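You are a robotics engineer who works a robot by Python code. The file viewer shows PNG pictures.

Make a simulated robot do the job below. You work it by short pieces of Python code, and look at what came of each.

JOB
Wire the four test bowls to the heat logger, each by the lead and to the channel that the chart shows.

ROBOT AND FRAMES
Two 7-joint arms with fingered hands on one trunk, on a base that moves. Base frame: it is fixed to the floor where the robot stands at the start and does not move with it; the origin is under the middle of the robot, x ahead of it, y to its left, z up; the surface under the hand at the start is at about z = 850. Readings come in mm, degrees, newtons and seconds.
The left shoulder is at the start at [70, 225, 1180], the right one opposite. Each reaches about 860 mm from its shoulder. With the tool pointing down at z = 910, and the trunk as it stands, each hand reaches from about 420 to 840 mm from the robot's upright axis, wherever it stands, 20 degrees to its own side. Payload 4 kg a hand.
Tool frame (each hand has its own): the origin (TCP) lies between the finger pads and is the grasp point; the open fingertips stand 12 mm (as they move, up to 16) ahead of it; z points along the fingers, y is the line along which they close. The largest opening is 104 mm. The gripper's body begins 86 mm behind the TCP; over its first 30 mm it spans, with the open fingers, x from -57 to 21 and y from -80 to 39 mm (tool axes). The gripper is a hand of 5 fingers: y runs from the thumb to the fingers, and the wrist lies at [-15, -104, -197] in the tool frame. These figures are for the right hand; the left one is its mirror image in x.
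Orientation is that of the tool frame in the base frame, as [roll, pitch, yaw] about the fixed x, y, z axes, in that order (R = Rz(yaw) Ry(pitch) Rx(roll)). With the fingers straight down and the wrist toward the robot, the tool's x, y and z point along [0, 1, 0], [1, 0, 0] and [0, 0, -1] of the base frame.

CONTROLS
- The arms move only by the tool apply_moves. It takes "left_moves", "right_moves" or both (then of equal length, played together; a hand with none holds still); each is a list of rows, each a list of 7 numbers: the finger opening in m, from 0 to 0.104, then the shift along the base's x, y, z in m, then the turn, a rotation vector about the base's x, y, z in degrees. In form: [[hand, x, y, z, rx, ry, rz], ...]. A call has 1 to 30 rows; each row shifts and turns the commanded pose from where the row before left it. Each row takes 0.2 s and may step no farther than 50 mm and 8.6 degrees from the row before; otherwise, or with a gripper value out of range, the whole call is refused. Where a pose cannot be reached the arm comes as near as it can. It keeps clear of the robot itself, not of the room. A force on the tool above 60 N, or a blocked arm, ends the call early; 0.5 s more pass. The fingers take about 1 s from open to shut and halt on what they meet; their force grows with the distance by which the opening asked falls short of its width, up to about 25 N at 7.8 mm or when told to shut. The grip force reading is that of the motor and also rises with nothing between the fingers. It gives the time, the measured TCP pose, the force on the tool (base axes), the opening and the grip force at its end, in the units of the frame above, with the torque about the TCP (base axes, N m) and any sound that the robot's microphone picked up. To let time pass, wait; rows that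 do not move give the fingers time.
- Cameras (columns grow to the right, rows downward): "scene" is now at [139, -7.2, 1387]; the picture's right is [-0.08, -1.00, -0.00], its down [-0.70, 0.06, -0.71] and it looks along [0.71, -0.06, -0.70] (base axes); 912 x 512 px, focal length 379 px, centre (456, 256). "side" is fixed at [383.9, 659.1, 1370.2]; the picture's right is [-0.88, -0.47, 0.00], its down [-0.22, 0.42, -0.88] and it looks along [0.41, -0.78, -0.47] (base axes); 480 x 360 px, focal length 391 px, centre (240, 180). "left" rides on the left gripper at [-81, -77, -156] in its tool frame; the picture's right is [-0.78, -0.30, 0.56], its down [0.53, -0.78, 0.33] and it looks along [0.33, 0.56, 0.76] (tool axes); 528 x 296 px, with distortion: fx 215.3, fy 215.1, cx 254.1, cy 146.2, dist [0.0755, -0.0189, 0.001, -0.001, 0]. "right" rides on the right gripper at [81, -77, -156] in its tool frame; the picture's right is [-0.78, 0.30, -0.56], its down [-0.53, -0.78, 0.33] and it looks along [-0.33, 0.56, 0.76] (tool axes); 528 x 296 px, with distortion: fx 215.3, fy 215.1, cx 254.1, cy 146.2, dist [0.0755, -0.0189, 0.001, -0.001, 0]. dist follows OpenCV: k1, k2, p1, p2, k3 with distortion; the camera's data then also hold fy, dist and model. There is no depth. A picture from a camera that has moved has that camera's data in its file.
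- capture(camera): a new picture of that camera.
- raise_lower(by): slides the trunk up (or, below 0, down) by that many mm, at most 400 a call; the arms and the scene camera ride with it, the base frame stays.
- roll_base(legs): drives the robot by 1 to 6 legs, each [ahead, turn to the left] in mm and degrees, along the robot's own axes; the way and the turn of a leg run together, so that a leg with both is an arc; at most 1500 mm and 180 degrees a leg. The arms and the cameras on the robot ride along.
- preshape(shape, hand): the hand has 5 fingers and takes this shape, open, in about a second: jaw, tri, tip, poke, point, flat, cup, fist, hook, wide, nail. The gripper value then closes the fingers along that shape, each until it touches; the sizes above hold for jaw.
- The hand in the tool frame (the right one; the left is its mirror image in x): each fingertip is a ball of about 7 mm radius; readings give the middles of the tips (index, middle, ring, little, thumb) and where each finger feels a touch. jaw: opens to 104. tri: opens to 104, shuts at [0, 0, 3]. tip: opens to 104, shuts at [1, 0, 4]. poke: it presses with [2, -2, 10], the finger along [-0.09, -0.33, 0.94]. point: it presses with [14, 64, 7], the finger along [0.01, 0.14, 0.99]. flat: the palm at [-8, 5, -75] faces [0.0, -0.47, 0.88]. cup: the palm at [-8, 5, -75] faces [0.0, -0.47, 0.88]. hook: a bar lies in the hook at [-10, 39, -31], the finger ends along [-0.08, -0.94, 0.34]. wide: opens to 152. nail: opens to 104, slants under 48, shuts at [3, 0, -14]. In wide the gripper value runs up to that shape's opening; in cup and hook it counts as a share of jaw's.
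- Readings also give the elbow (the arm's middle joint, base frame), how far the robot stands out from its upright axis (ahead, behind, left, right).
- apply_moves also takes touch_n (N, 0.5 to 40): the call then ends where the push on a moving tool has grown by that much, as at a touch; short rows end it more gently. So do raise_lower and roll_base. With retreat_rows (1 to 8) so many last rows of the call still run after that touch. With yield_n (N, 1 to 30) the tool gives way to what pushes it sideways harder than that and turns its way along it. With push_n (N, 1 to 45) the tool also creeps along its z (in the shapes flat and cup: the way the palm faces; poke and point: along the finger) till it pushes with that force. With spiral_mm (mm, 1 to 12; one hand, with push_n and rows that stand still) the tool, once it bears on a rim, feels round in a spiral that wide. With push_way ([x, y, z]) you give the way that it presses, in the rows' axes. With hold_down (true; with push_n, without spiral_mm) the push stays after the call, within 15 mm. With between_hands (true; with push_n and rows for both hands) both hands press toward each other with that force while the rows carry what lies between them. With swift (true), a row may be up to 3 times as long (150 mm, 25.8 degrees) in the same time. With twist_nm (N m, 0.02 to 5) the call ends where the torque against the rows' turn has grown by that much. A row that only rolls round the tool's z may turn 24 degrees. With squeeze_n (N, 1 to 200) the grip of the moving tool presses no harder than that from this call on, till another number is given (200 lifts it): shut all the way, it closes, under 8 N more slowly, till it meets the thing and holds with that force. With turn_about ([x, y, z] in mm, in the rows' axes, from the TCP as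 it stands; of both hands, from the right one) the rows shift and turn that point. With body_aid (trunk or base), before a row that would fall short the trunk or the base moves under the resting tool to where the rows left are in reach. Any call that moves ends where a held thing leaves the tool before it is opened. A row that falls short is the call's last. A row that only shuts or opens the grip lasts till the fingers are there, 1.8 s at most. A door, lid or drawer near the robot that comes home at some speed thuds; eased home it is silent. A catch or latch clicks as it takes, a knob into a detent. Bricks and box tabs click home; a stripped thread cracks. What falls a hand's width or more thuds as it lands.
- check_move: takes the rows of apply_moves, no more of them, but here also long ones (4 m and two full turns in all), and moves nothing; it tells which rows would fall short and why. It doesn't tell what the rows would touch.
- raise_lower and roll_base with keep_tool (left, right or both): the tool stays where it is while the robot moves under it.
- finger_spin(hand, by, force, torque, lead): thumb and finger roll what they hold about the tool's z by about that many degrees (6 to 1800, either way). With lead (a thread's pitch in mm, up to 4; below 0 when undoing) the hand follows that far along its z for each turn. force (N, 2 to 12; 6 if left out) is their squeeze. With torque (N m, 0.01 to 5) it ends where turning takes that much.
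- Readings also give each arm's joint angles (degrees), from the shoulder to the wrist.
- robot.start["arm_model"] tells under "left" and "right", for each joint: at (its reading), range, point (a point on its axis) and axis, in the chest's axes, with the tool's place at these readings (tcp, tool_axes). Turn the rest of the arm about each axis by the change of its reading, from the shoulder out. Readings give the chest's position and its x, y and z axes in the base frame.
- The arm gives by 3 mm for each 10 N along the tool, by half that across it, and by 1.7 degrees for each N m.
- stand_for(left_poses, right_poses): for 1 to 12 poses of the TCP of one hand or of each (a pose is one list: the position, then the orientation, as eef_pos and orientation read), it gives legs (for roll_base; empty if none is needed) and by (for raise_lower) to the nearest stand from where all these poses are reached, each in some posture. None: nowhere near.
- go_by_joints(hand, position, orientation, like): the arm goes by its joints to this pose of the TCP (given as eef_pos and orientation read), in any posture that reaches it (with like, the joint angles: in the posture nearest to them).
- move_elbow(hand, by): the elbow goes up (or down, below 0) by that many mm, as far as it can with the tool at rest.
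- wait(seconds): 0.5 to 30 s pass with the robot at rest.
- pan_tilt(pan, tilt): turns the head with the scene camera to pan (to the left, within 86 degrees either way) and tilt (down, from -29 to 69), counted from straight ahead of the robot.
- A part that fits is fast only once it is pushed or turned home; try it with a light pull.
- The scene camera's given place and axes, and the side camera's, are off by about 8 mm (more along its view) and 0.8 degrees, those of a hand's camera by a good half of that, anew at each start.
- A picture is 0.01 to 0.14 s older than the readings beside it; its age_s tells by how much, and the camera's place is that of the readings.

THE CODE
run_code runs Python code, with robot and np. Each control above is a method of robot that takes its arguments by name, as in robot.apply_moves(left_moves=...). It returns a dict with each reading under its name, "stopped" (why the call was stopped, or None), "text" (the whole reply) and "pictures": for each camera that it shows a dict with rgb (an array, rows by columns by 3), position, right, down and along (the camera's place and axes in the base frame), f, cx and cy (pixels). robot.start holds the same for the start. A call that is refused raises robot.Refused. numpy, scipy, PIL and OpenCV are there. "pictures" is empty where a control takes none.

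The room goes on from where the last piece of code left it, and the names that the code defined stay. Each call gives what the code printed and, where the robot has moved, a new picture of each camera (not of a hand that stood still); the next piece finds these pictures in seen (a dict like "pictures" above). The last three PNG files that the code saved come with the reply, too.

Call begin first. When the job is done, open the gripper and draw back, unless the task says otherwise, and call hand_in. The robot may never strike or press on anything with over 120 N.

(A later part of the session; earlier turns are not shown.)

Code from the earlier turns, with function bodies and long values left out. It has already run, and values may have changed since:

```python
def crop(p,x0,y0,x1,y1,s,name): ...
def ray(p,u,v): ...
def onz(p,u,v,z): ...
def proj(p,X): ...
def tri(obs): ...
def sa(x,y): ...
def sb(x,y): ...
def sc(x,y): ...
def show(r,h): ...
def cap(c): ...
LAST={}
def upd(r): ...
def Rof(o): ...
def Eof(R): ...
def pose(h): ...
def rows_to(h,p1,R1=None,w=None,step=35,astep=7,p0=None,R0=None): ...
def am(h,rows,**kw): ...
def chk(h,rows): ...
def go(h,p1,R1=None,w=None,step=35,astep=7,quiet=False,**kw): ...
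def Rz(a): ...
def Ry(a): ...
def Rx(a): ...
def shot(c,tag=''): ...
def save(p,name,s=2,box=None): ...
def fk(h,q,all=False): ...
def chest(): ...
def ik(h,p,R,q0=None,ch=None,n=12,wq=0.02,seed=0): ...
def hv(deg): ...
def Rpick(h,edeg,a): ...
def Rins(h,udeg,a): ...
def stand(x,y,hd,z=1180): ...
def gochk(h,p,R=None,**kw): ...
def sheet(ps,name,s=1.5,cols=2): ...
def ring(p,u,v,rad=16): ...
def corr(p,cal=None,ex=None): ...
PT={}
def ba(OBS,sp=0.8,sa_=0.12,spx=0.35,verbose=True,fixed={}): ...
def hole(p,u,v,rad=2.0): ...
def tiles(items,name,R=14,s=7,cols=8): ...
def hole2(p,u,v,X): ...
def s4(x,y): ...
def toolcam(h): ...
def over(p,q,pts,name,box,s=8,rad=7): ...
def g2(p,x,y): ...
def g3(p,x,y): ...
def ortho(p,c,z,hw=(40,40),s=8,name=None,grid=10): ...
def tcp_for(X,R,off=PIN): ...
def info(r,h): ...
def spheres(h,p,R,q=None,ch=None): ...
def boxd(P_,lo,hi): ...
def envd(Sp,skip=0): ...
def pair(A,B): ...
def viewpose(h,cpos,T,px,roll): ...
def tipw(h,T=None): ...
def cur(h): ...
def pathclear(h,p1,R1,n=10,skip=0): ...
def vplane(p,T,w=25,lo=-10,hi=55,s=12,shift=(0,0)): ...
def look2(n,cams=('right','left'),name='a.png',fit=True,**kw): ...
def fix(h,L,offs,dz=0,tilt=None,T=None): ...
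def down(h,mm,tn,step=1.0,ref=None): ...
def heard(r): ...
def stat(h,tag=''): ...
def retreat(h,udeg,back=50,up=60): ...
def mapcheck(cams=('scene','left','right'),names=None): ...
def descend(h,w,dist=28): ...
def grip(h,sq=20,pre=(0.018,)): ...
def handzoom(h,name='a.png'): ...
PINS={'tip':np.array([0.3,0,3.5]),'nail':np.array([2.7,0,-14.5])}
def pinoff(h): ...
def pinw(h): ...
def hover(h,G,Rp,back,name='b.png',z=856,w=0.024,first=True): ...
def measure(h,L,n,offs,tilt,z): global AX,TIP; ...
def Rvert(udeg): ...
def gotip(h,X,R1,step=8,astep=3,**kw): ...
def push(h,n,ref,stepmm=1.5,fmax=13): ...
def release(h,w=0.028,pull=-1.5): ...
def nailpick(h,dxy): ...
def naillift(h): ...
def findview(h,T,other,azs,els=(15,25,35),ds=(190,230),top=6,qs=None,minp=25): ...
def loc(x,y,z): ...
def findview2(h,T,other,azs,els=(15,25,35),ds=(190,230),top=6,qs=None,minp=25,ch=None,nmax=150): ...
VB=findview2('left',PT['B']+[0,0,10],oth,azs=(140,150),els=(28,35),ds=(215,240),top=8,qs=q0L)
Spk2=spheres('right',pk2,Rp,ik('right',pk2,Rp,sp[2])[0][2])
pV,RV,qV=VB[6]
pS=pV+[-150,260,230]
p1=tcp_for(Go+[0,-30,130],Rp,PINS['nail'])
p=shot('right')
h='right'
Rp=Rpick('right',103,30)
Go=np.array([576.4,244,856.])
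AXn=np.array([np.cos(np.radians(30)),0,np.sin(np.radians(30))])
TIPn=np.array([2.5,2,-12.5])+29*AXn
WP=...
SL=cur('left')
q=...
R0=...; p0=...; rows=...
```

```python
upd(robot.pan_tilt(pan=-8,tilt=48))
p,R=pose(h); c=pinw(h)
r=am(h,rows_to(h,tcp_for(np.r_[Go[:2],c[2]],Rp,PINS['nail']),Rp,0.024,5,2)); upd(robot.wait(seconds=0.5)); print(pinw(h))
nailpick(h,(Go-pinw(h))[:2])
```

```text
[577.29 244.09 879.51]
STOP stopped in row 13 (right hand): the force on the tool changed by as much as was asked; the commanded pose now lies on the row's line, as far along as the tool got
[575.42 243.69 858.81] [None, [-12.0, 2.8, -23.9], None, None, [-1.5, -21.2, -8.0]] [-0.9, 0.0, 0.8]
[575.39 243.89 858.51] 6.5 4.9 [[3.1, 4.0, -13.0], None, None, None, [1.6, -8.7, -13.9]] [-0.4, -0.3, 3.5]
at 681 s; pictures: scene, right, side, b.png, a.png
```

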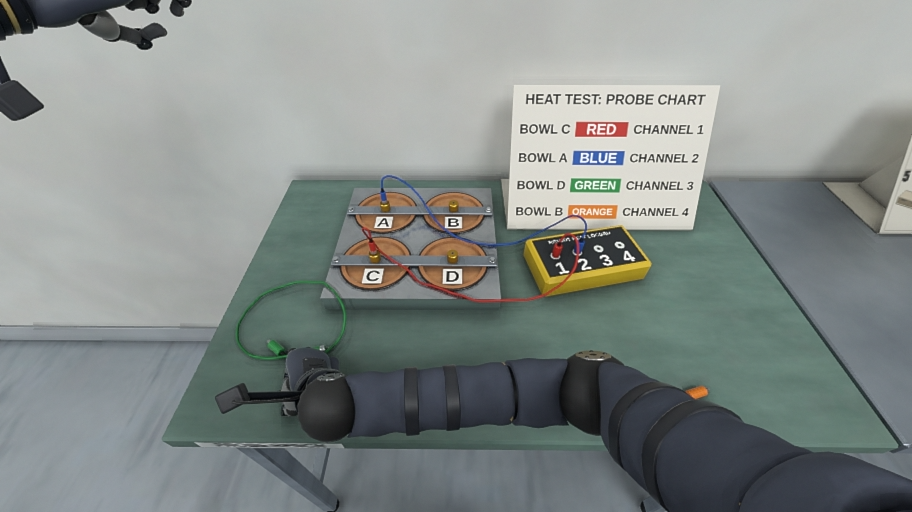

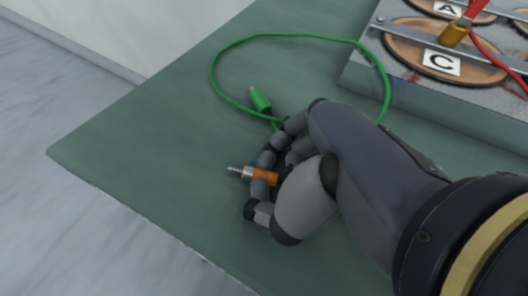

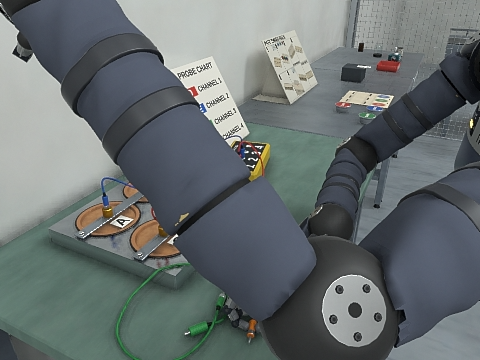

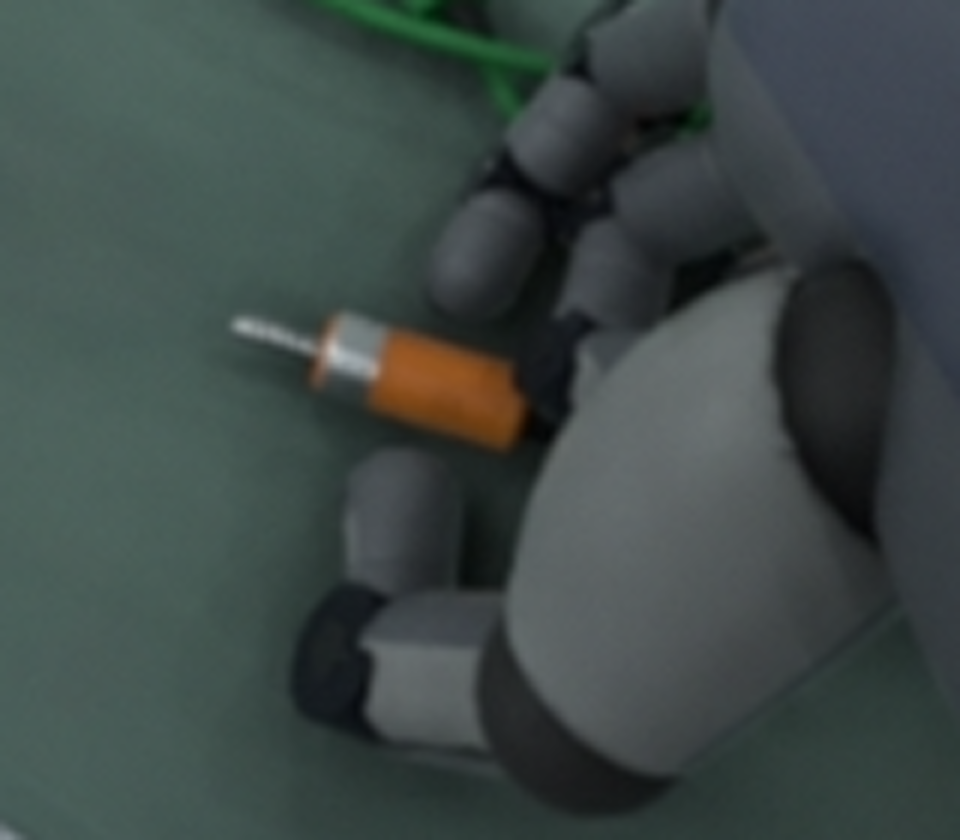

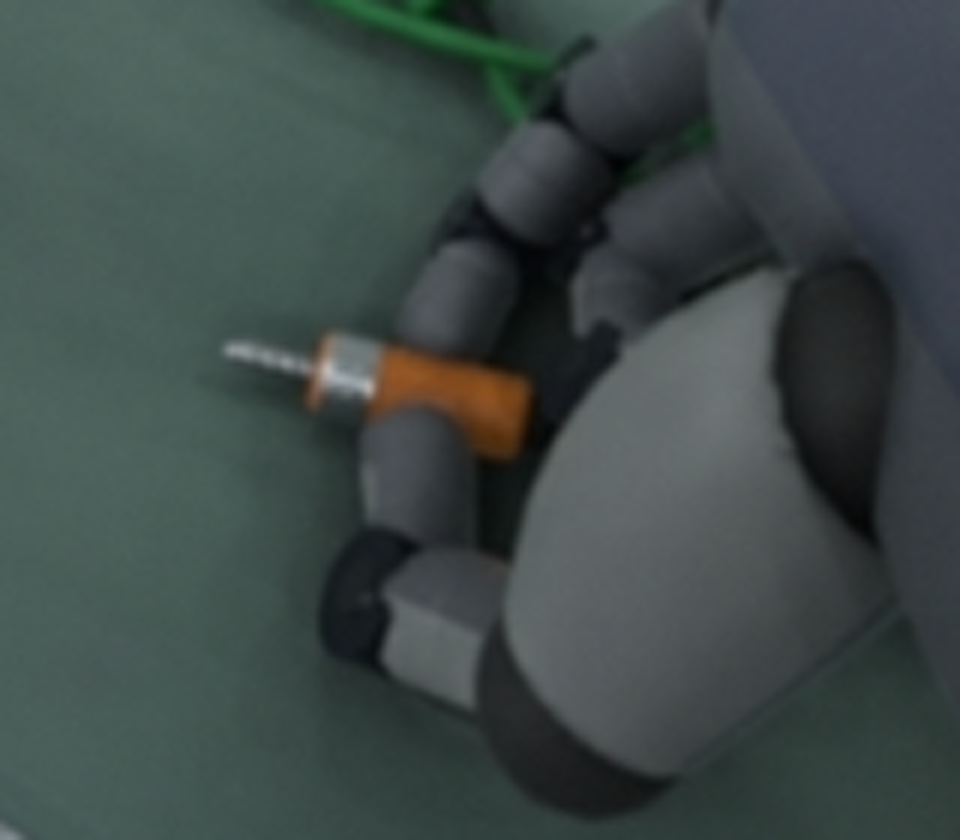

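```python
def st(r,h): print('t',r['time_s'],'w',r[h+'_gripper_width'],'gf',r[h+'_grasp_force'],[t for t in (r.get(h+'_touch') or [])],'F',r[h+'_ft_force'],heard(r))
r=am(h,[[0.0,0,0,0,0,0,0]]*3,squeeze_n=10); st(r,h)
r=am(h,[[0.0,0,0,0.004,0,0,0]]*3); st(r,h)
r=am(h,[[0.0,0,0,0.008,0,0,0]]*4,squeeze_n=12); st(r,h)
handzoom(h);
```

```text
t 681.5 w 5.8 gf 9.8 [[3.3, 4.6, -12.6], None, None, None, [2.6, -8.7, -12.2]] F [1.4, 0.0, 3.0] []
t 682.5 w 4.9 gf 9.6 [[1.7, 4.1, -12.1], None, None, None, [1.4, -7.7, -13.6]] F [0.7, 0.1, 0.5] []
t 683.9 w 4.9 gf 12.0 [[4.1, 4.3, -10.8], None, None, None, [4.2, -8.5, -10.7]] F [-0.1, 0.4, -0.1] []
at 684 s; pictures: scene, right, side, a.png
```

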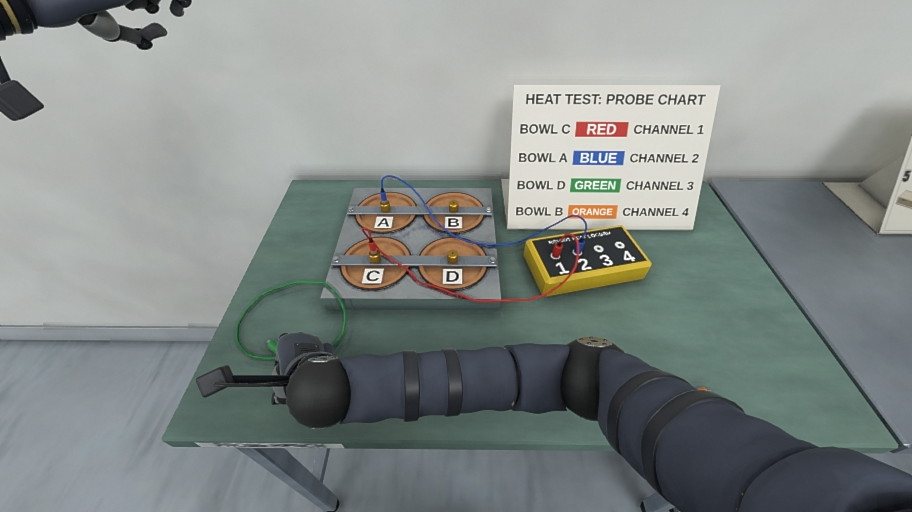

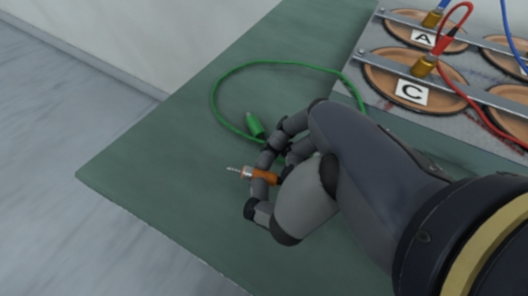

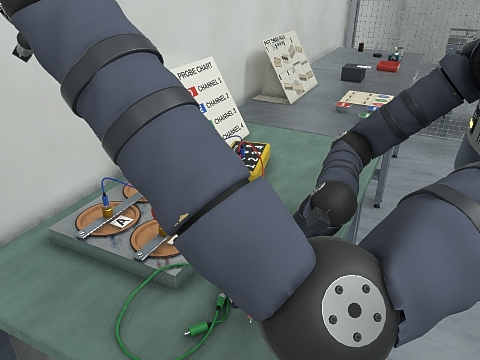

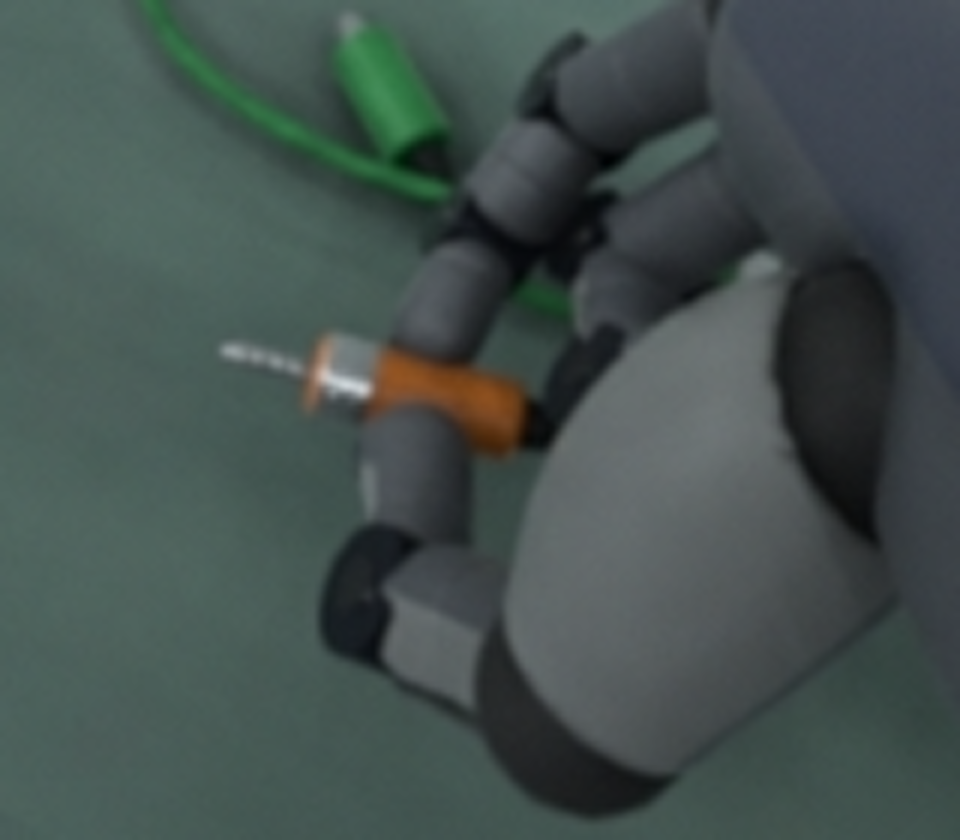

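```python
for i in range(5):
    r=upd(robot.wait(seconds=0.8)); st(r,h)
handzoom(h);
```

```text
t 684.7 w 4.9 gf 12.2 [[4.3, 3.6, -11.7], None, None, None, [4.0, -8.3, -11.2]] F [-0.7, -0.3, -0.8] []
t 685.5 w 4.9 gf 11.6 [[4.4, 3.4, -11.1], None, None, None, [4.5, -7.8, -11.0]] F [0.0, 0.5, -1.1] []
t 686.3 w 4.9 gf 12.3 [[4.1, 3.6, -10.8], None, None, None, [4.6, -8.1, -10.3]] F [0.7, -0.4, -0.5] []
t 687.1 w 4.9 gf 12.0 [[2.8, 4.5, -11.0], None, None, None, [4.7, -7.8, -11.6]] F [0.2, -0.7, 0.3] []
t 687.9 w 4.9 gf 12.8 [[3.9, 4.0, -10.9], None, None, None, [3.6, -7.2, -10.9]] F [-0.3, -0.8, -0.9] []
at 688 s; pictures: scene, side, a.png
```

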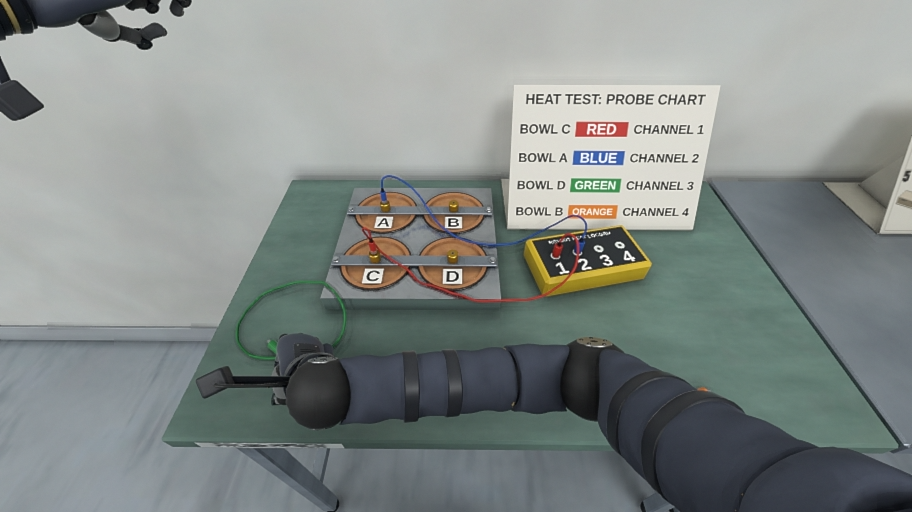

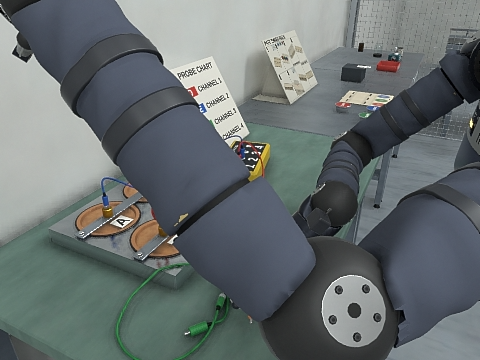

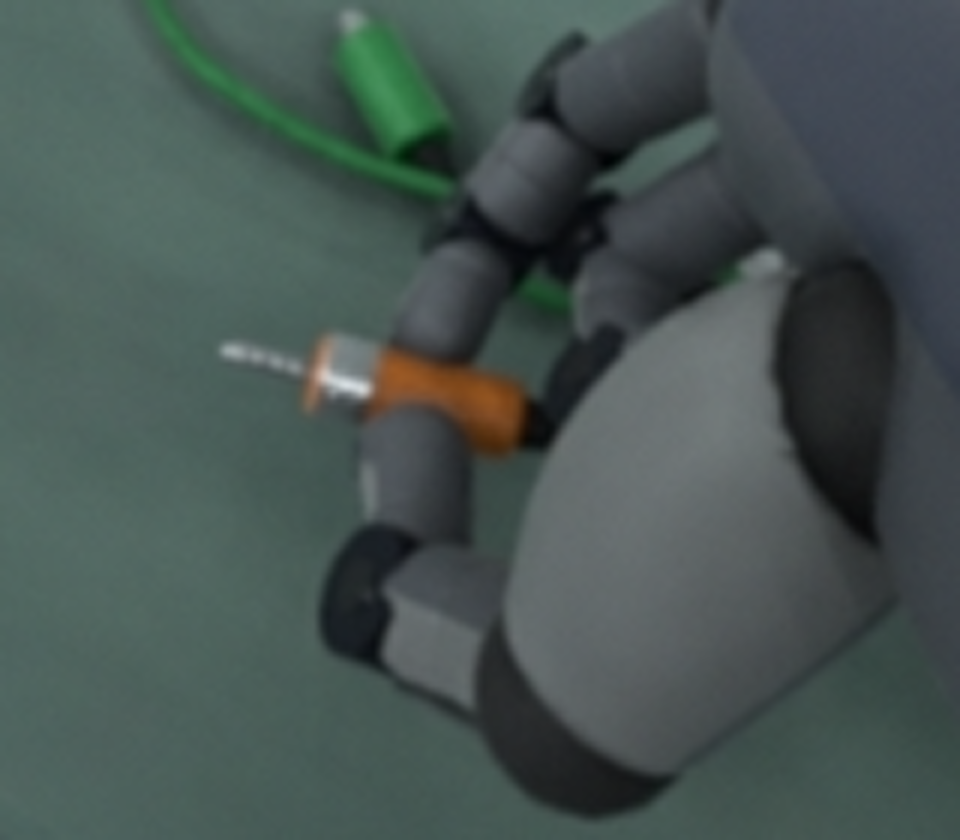

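```python
AX=AXn.copy(); TIP=np.array([4,-2,-11.])+29*AX
def carry(h,WPs,step=30,astep=6):
    rows=[];p0,R0=pose(h)
    for X,R_ in WPs:
        p_=X-R_@TIP; rows+=rows_to(h,p_,R_,0.0,step,astep,p0=p0,R0=R0); p0,R0=p_,R_
    r=am(h,rows); st(r,h); print('tip',tipw(h),'J',r[h+'_joint angles']); return not r['stopped']
ok=carry(h,WP[:4])
```

```text
t 693.4 w 4.8 gf 12.2 [[3.9, 3.6, -9.8], None, None, None, [3.3, -6.9, -10.8]] F [-0.6, 0.5, -0.2] []
tip [ 999.52  -12.02 1049.71] J [80.5, 16.8, -67.9, 49.6, 63.8, -46.6, -46.4]
at 694 s; pictures: scene, right, side
```

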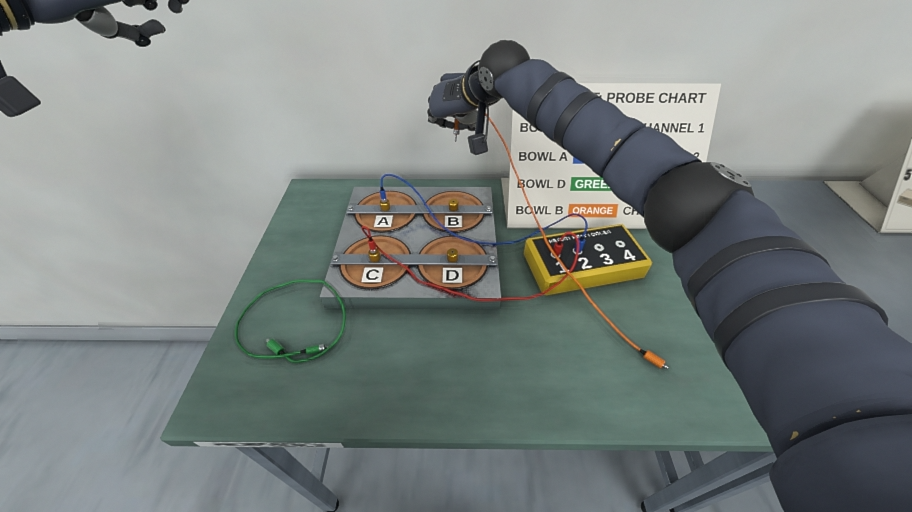

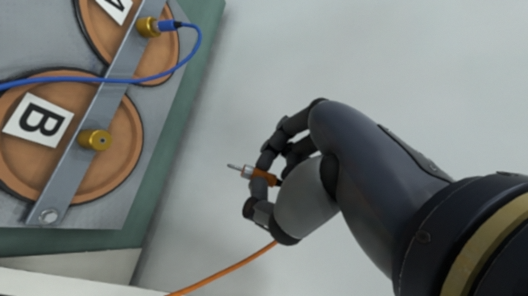

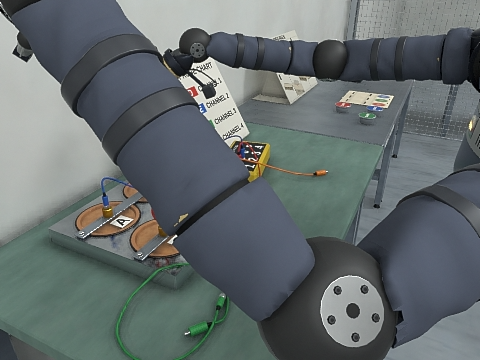

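```python
ok=carry(h,[WP[4],(PT['B']+[0,0,16],Rins('right',5,30))],step=15,astep=4)
if ok:
    print(pair(spheres('left',pV,RV,qV),cur('right')))
    go('left',pV+[-30,50,60],RV,step=45,quiet=True); go('left',pV,RV,step=25)
    L=look2('B',fit=False,hi=65); st(LAST,h)
```

```text
t 699.7 w 4.6 gf 5.6 [[2.1, 4.3, -9.7], None, None, None, [2.2, -6.5, -10.9]] F [0.2, 0.5, -0.2] []
tip [984.26  -6.11 931.05] J [63.4, 24.5, -70.6, 59.1, 78.5, -18.0, -84.8]
51
left at [ 965.9  122.9 1128.4] err 3.7 mm 0.2 deg F [-0.5, -0.3, 0.5] w 19.8 J [61.7, 15.6, -42.4, 66.3, 72.0, -29.2, -62.2]
left at [ 994.    67.2 1067.2] err 3.7 mm 0.3 deg F [0.2, -0.8, 0.6] w 19.8 J [61.0, 4.6, -43.1, 50.9, 79.3, -22.4, -78.0]
right shift px [0. 0.] right [ 0.54 -0.84  0.  ]
left shift px [0. 0.] right [-0.48 -0.88 -0.  ]
t 703.7 w 4.6 gf 5.5 [[0.5, 3.7, -10.1], None, None, None, [2.1, -7.5, -10.5]] F [0.2, -0.5, -1.3] []
at 704 s; pictures: scene, right, left, side, a.png
```

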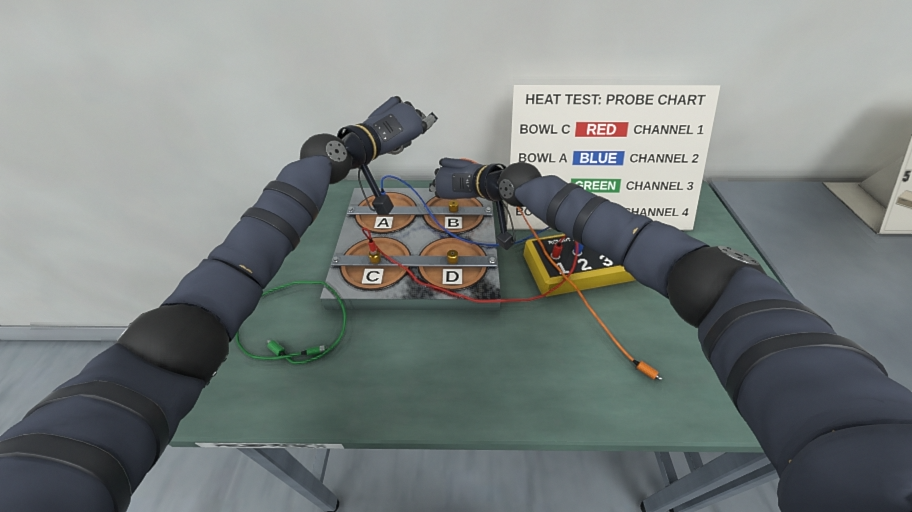

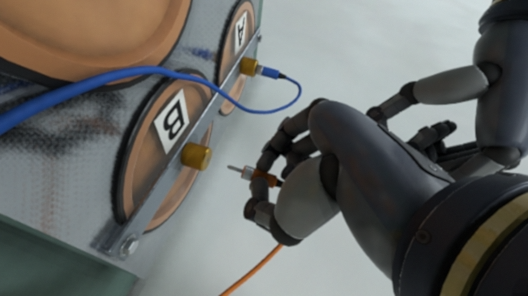

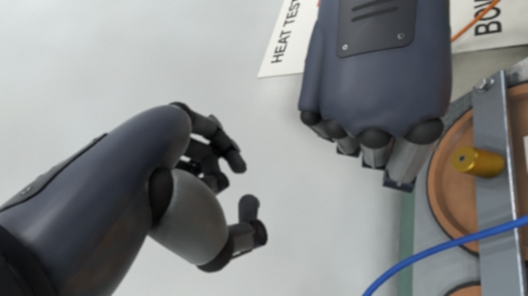

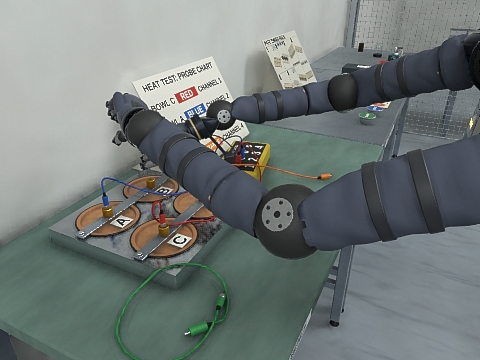

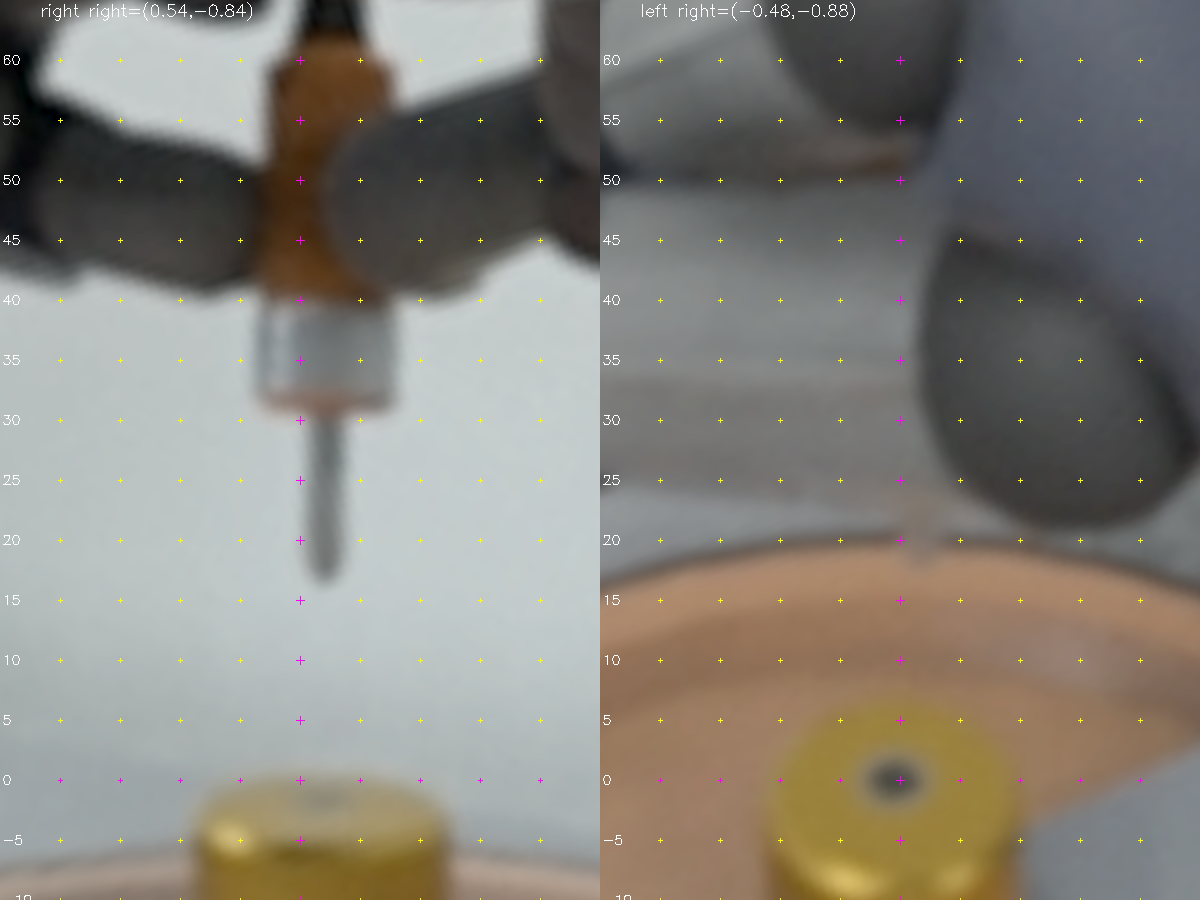

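```python
r=fix(h,L,{'right':0.0,'left':2.2},dz=-13); st(r,h)
L=look2('B',fit=False,hi=55); st(LAST,h)
```

```text
shift [2.11 1.35] turn [0, 0, 0]
t 704.4 w 4.6 gf 5.7 [[0.8, 4.2, -10.3], None, None, None, [2.1, -7.2, -11.3]] F [0.7, 0.2, -0.1] []
right shift px [0. 0.] right [ 0.53 -0.85  0.  ]
left shift px [0. 0.] right [-0.48 -0.88 -0.  ]
t 705.0 w 4.6 gf 5.2 [[0.9, 4.0, -10.0], None, None, None, [2.7, -7.0, -11.0]] F [-0.1, -0.1, 0.2] []
at 706 s; pictures: scene, right, side, a.png
```

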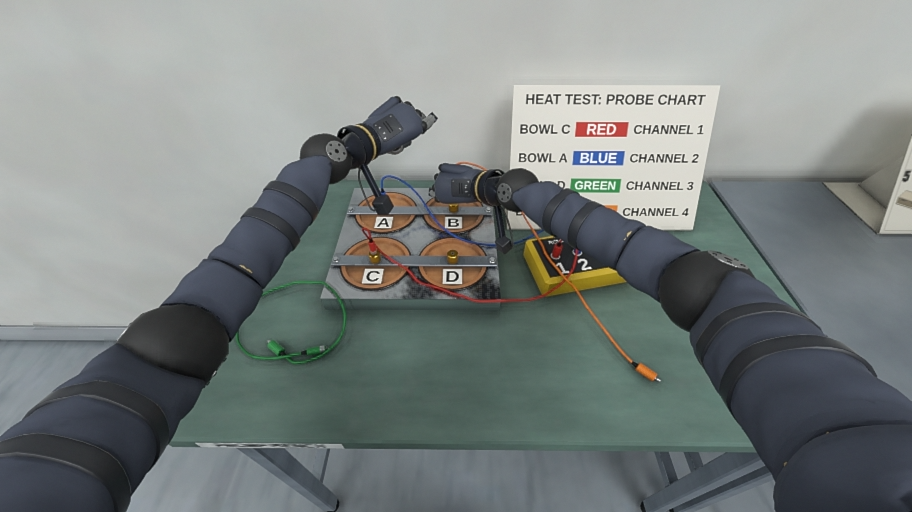

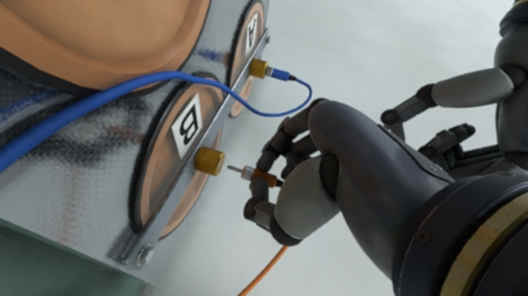

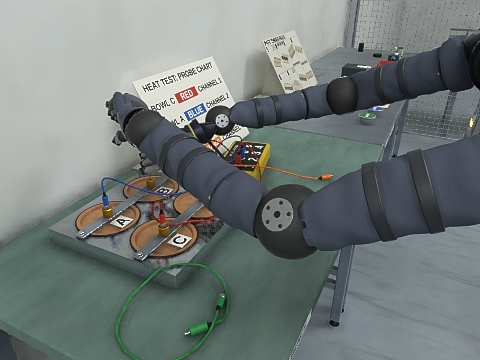

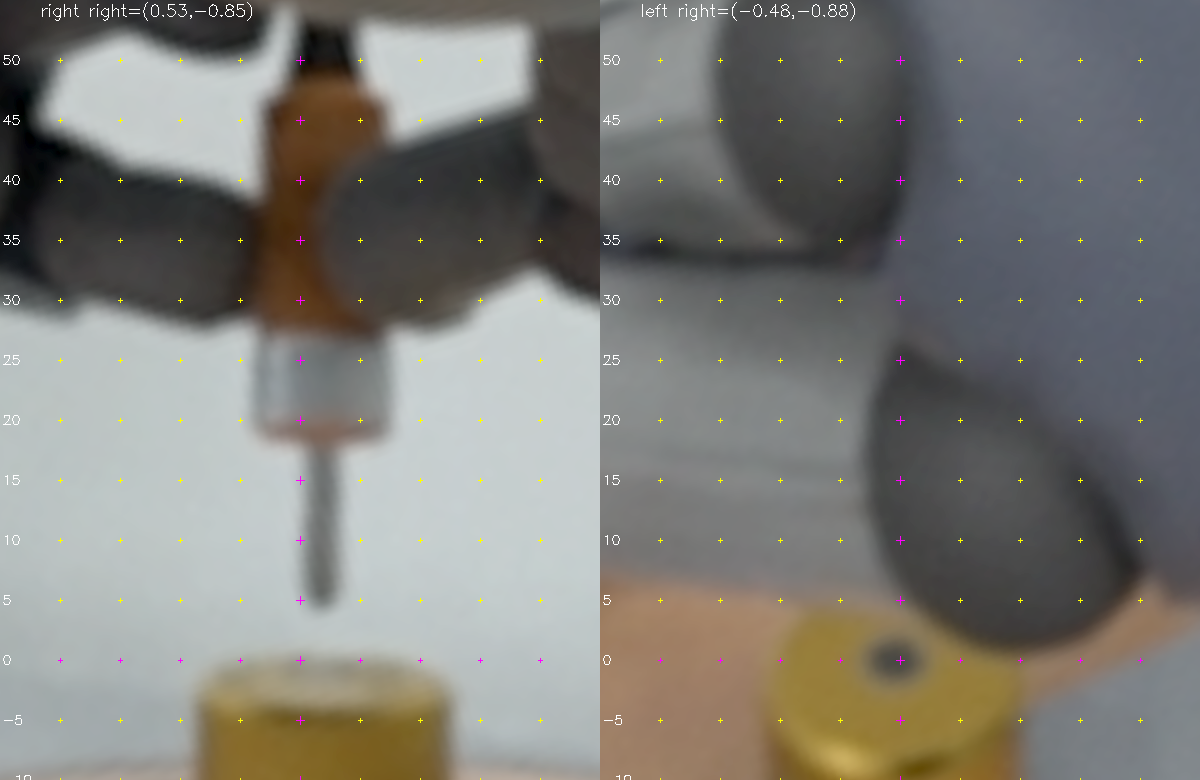

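```python
r=am(h,[[0.0,0.0003,-0.0003,0,0,0,0]]*1,squeeze_n=14)
r=down(h,12,3,ref='B'); st(LAST,h)
L=look2('B',cams=('right',),fit=False,hi=55)
```

```text
STOP stopped in row 12 (right hand): the force on the tool changed by as much as was asked; the commanded pose now lies on the row's line, as far along as the tool got
tip [ 3.    2.57 -5.  ] F [-0.58, -0.28, 0.1] M [-0.06, 0.01, -0.03] w 4.5 6.3 touch [[1.0, 3.1, -9.3], None, None, None, [1.1, -8.3, -10.4]] []
t 711.4 w 4.5 gf 6.3 [[1.0, 3.1, -9.3], None, None, None, [1.1, -8.3, -10.4]] F [0.6, -0.2, -0.1] []
right shift px [0. 0.] right [ 0.54 -0.84  0.  ]
at 712 s; pictures: scene, right, side, a.png
```

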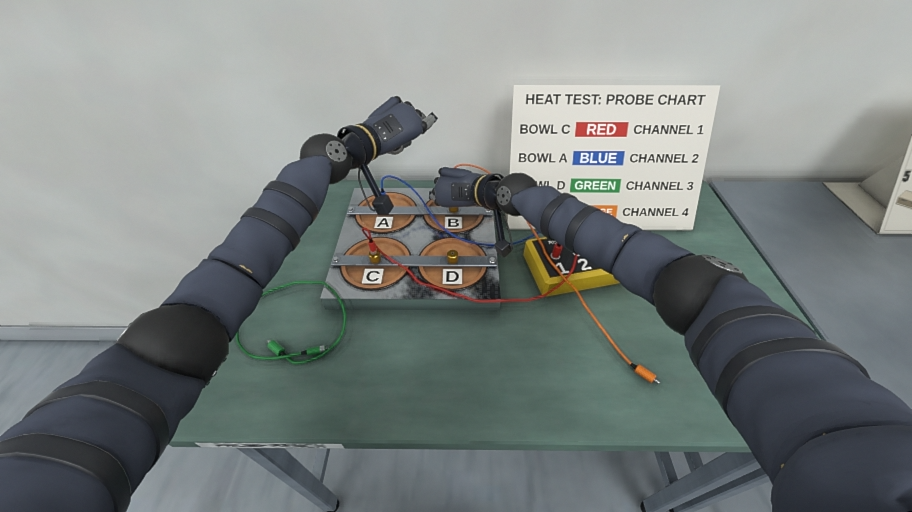

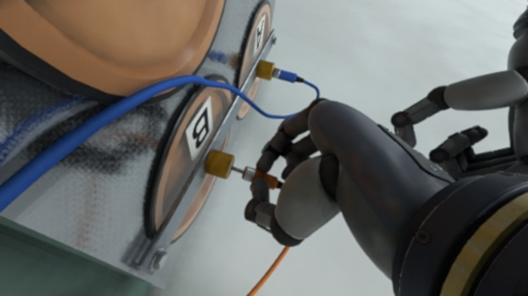

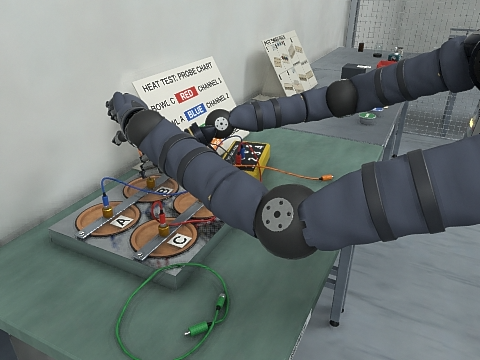

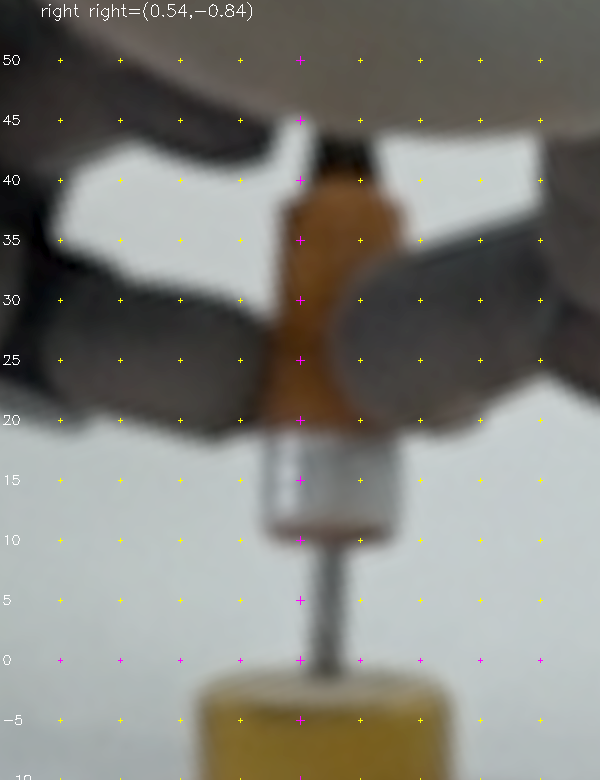

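```python
r=am(h,[[0.0,-0.0015,-0.0003,-0.0002,0,0,0]]*2); st(r,h)
r=down(h,8,4,ref='B'); st(LAST,h)
L=look2('B',cams=('right',),fit=False,hi=55)
```

```text
t 712.6 w 4.6 gf 6.3 [[1.5, 3.4, -9.2], None, None, None, [1.3, -8.2, -10.4]] F [0.2, -0.6, 1.4] []
STOP stopped in row 7 (right hand): the force on the tool changed by as much as was asked; the commanded pose now lies on the row's line, as far along as the tool got
tip [-0.8   2.95 -9.7 ] F [-0.99, -0.52, 0.47] M [0.02, 0.0, -0.03] w 0.0 6.6 touch None []
t 715.2 w 0.0 gf 6.6 [] F [-0.1, -0.7, -0.5] []
right shift px [0. 0.] right [ 0.53 -0.85  0.  ]
at 716 s; pictures: scene, right, side, a.png
```

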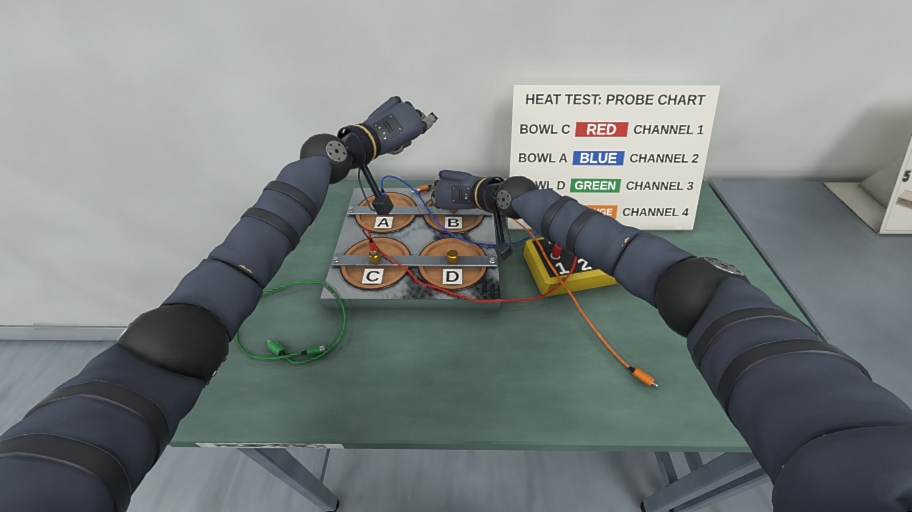

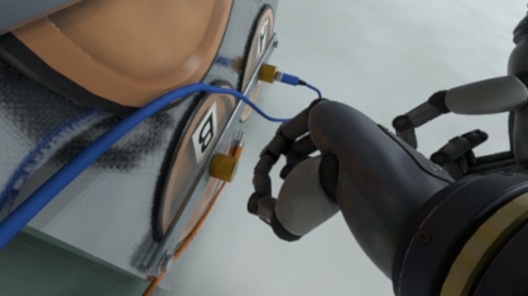

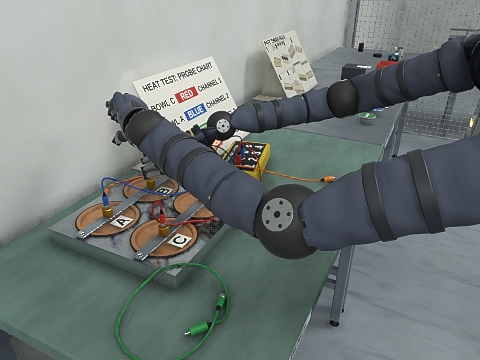

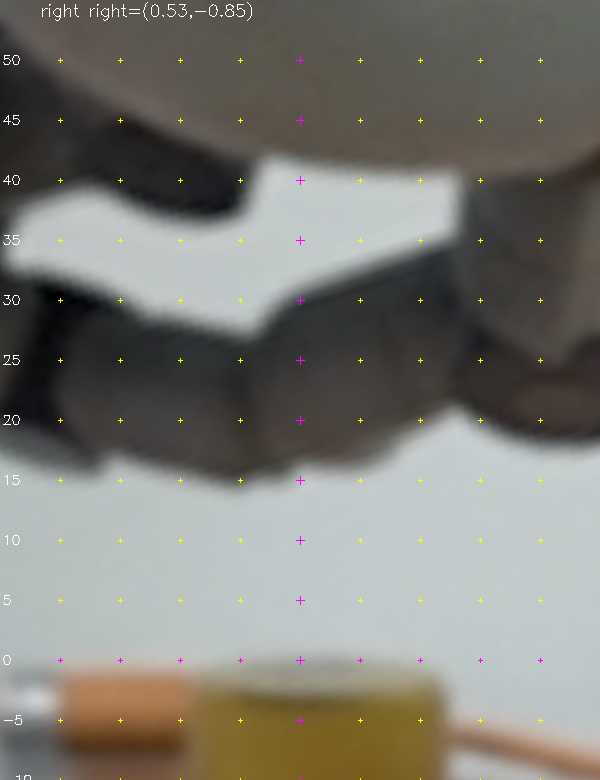

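```python
p,R=pose('left'); go('left',pV+[-60,100,120],RV,step=30,quiet=True)
p,R=pose(h); go(h,p+[-15,0,40],R,w=0.02,step=15,quiet=True); go(h,p+[-60,-40,130],Rins('right',0,60),step=25,astep=5)
upd(robot.wait(seconds=0.5)); pr=shot('right'); ps=shot('scene'); save(pr,'a.png',2.5); save(ps,'b.png',4,(330,160,680,320))
```

```text
right at [ 934.7  -42.6 1060.1] err 2.9 mm 0.4 deg F [0.5, -0.1, -0.2] w 19.6 J [76.1, 30.4, -64.8, 68.6, 82.9, -56.6, -58.9]
at 723 s; pictures: scene, right, left, side, a.png, b.png
```

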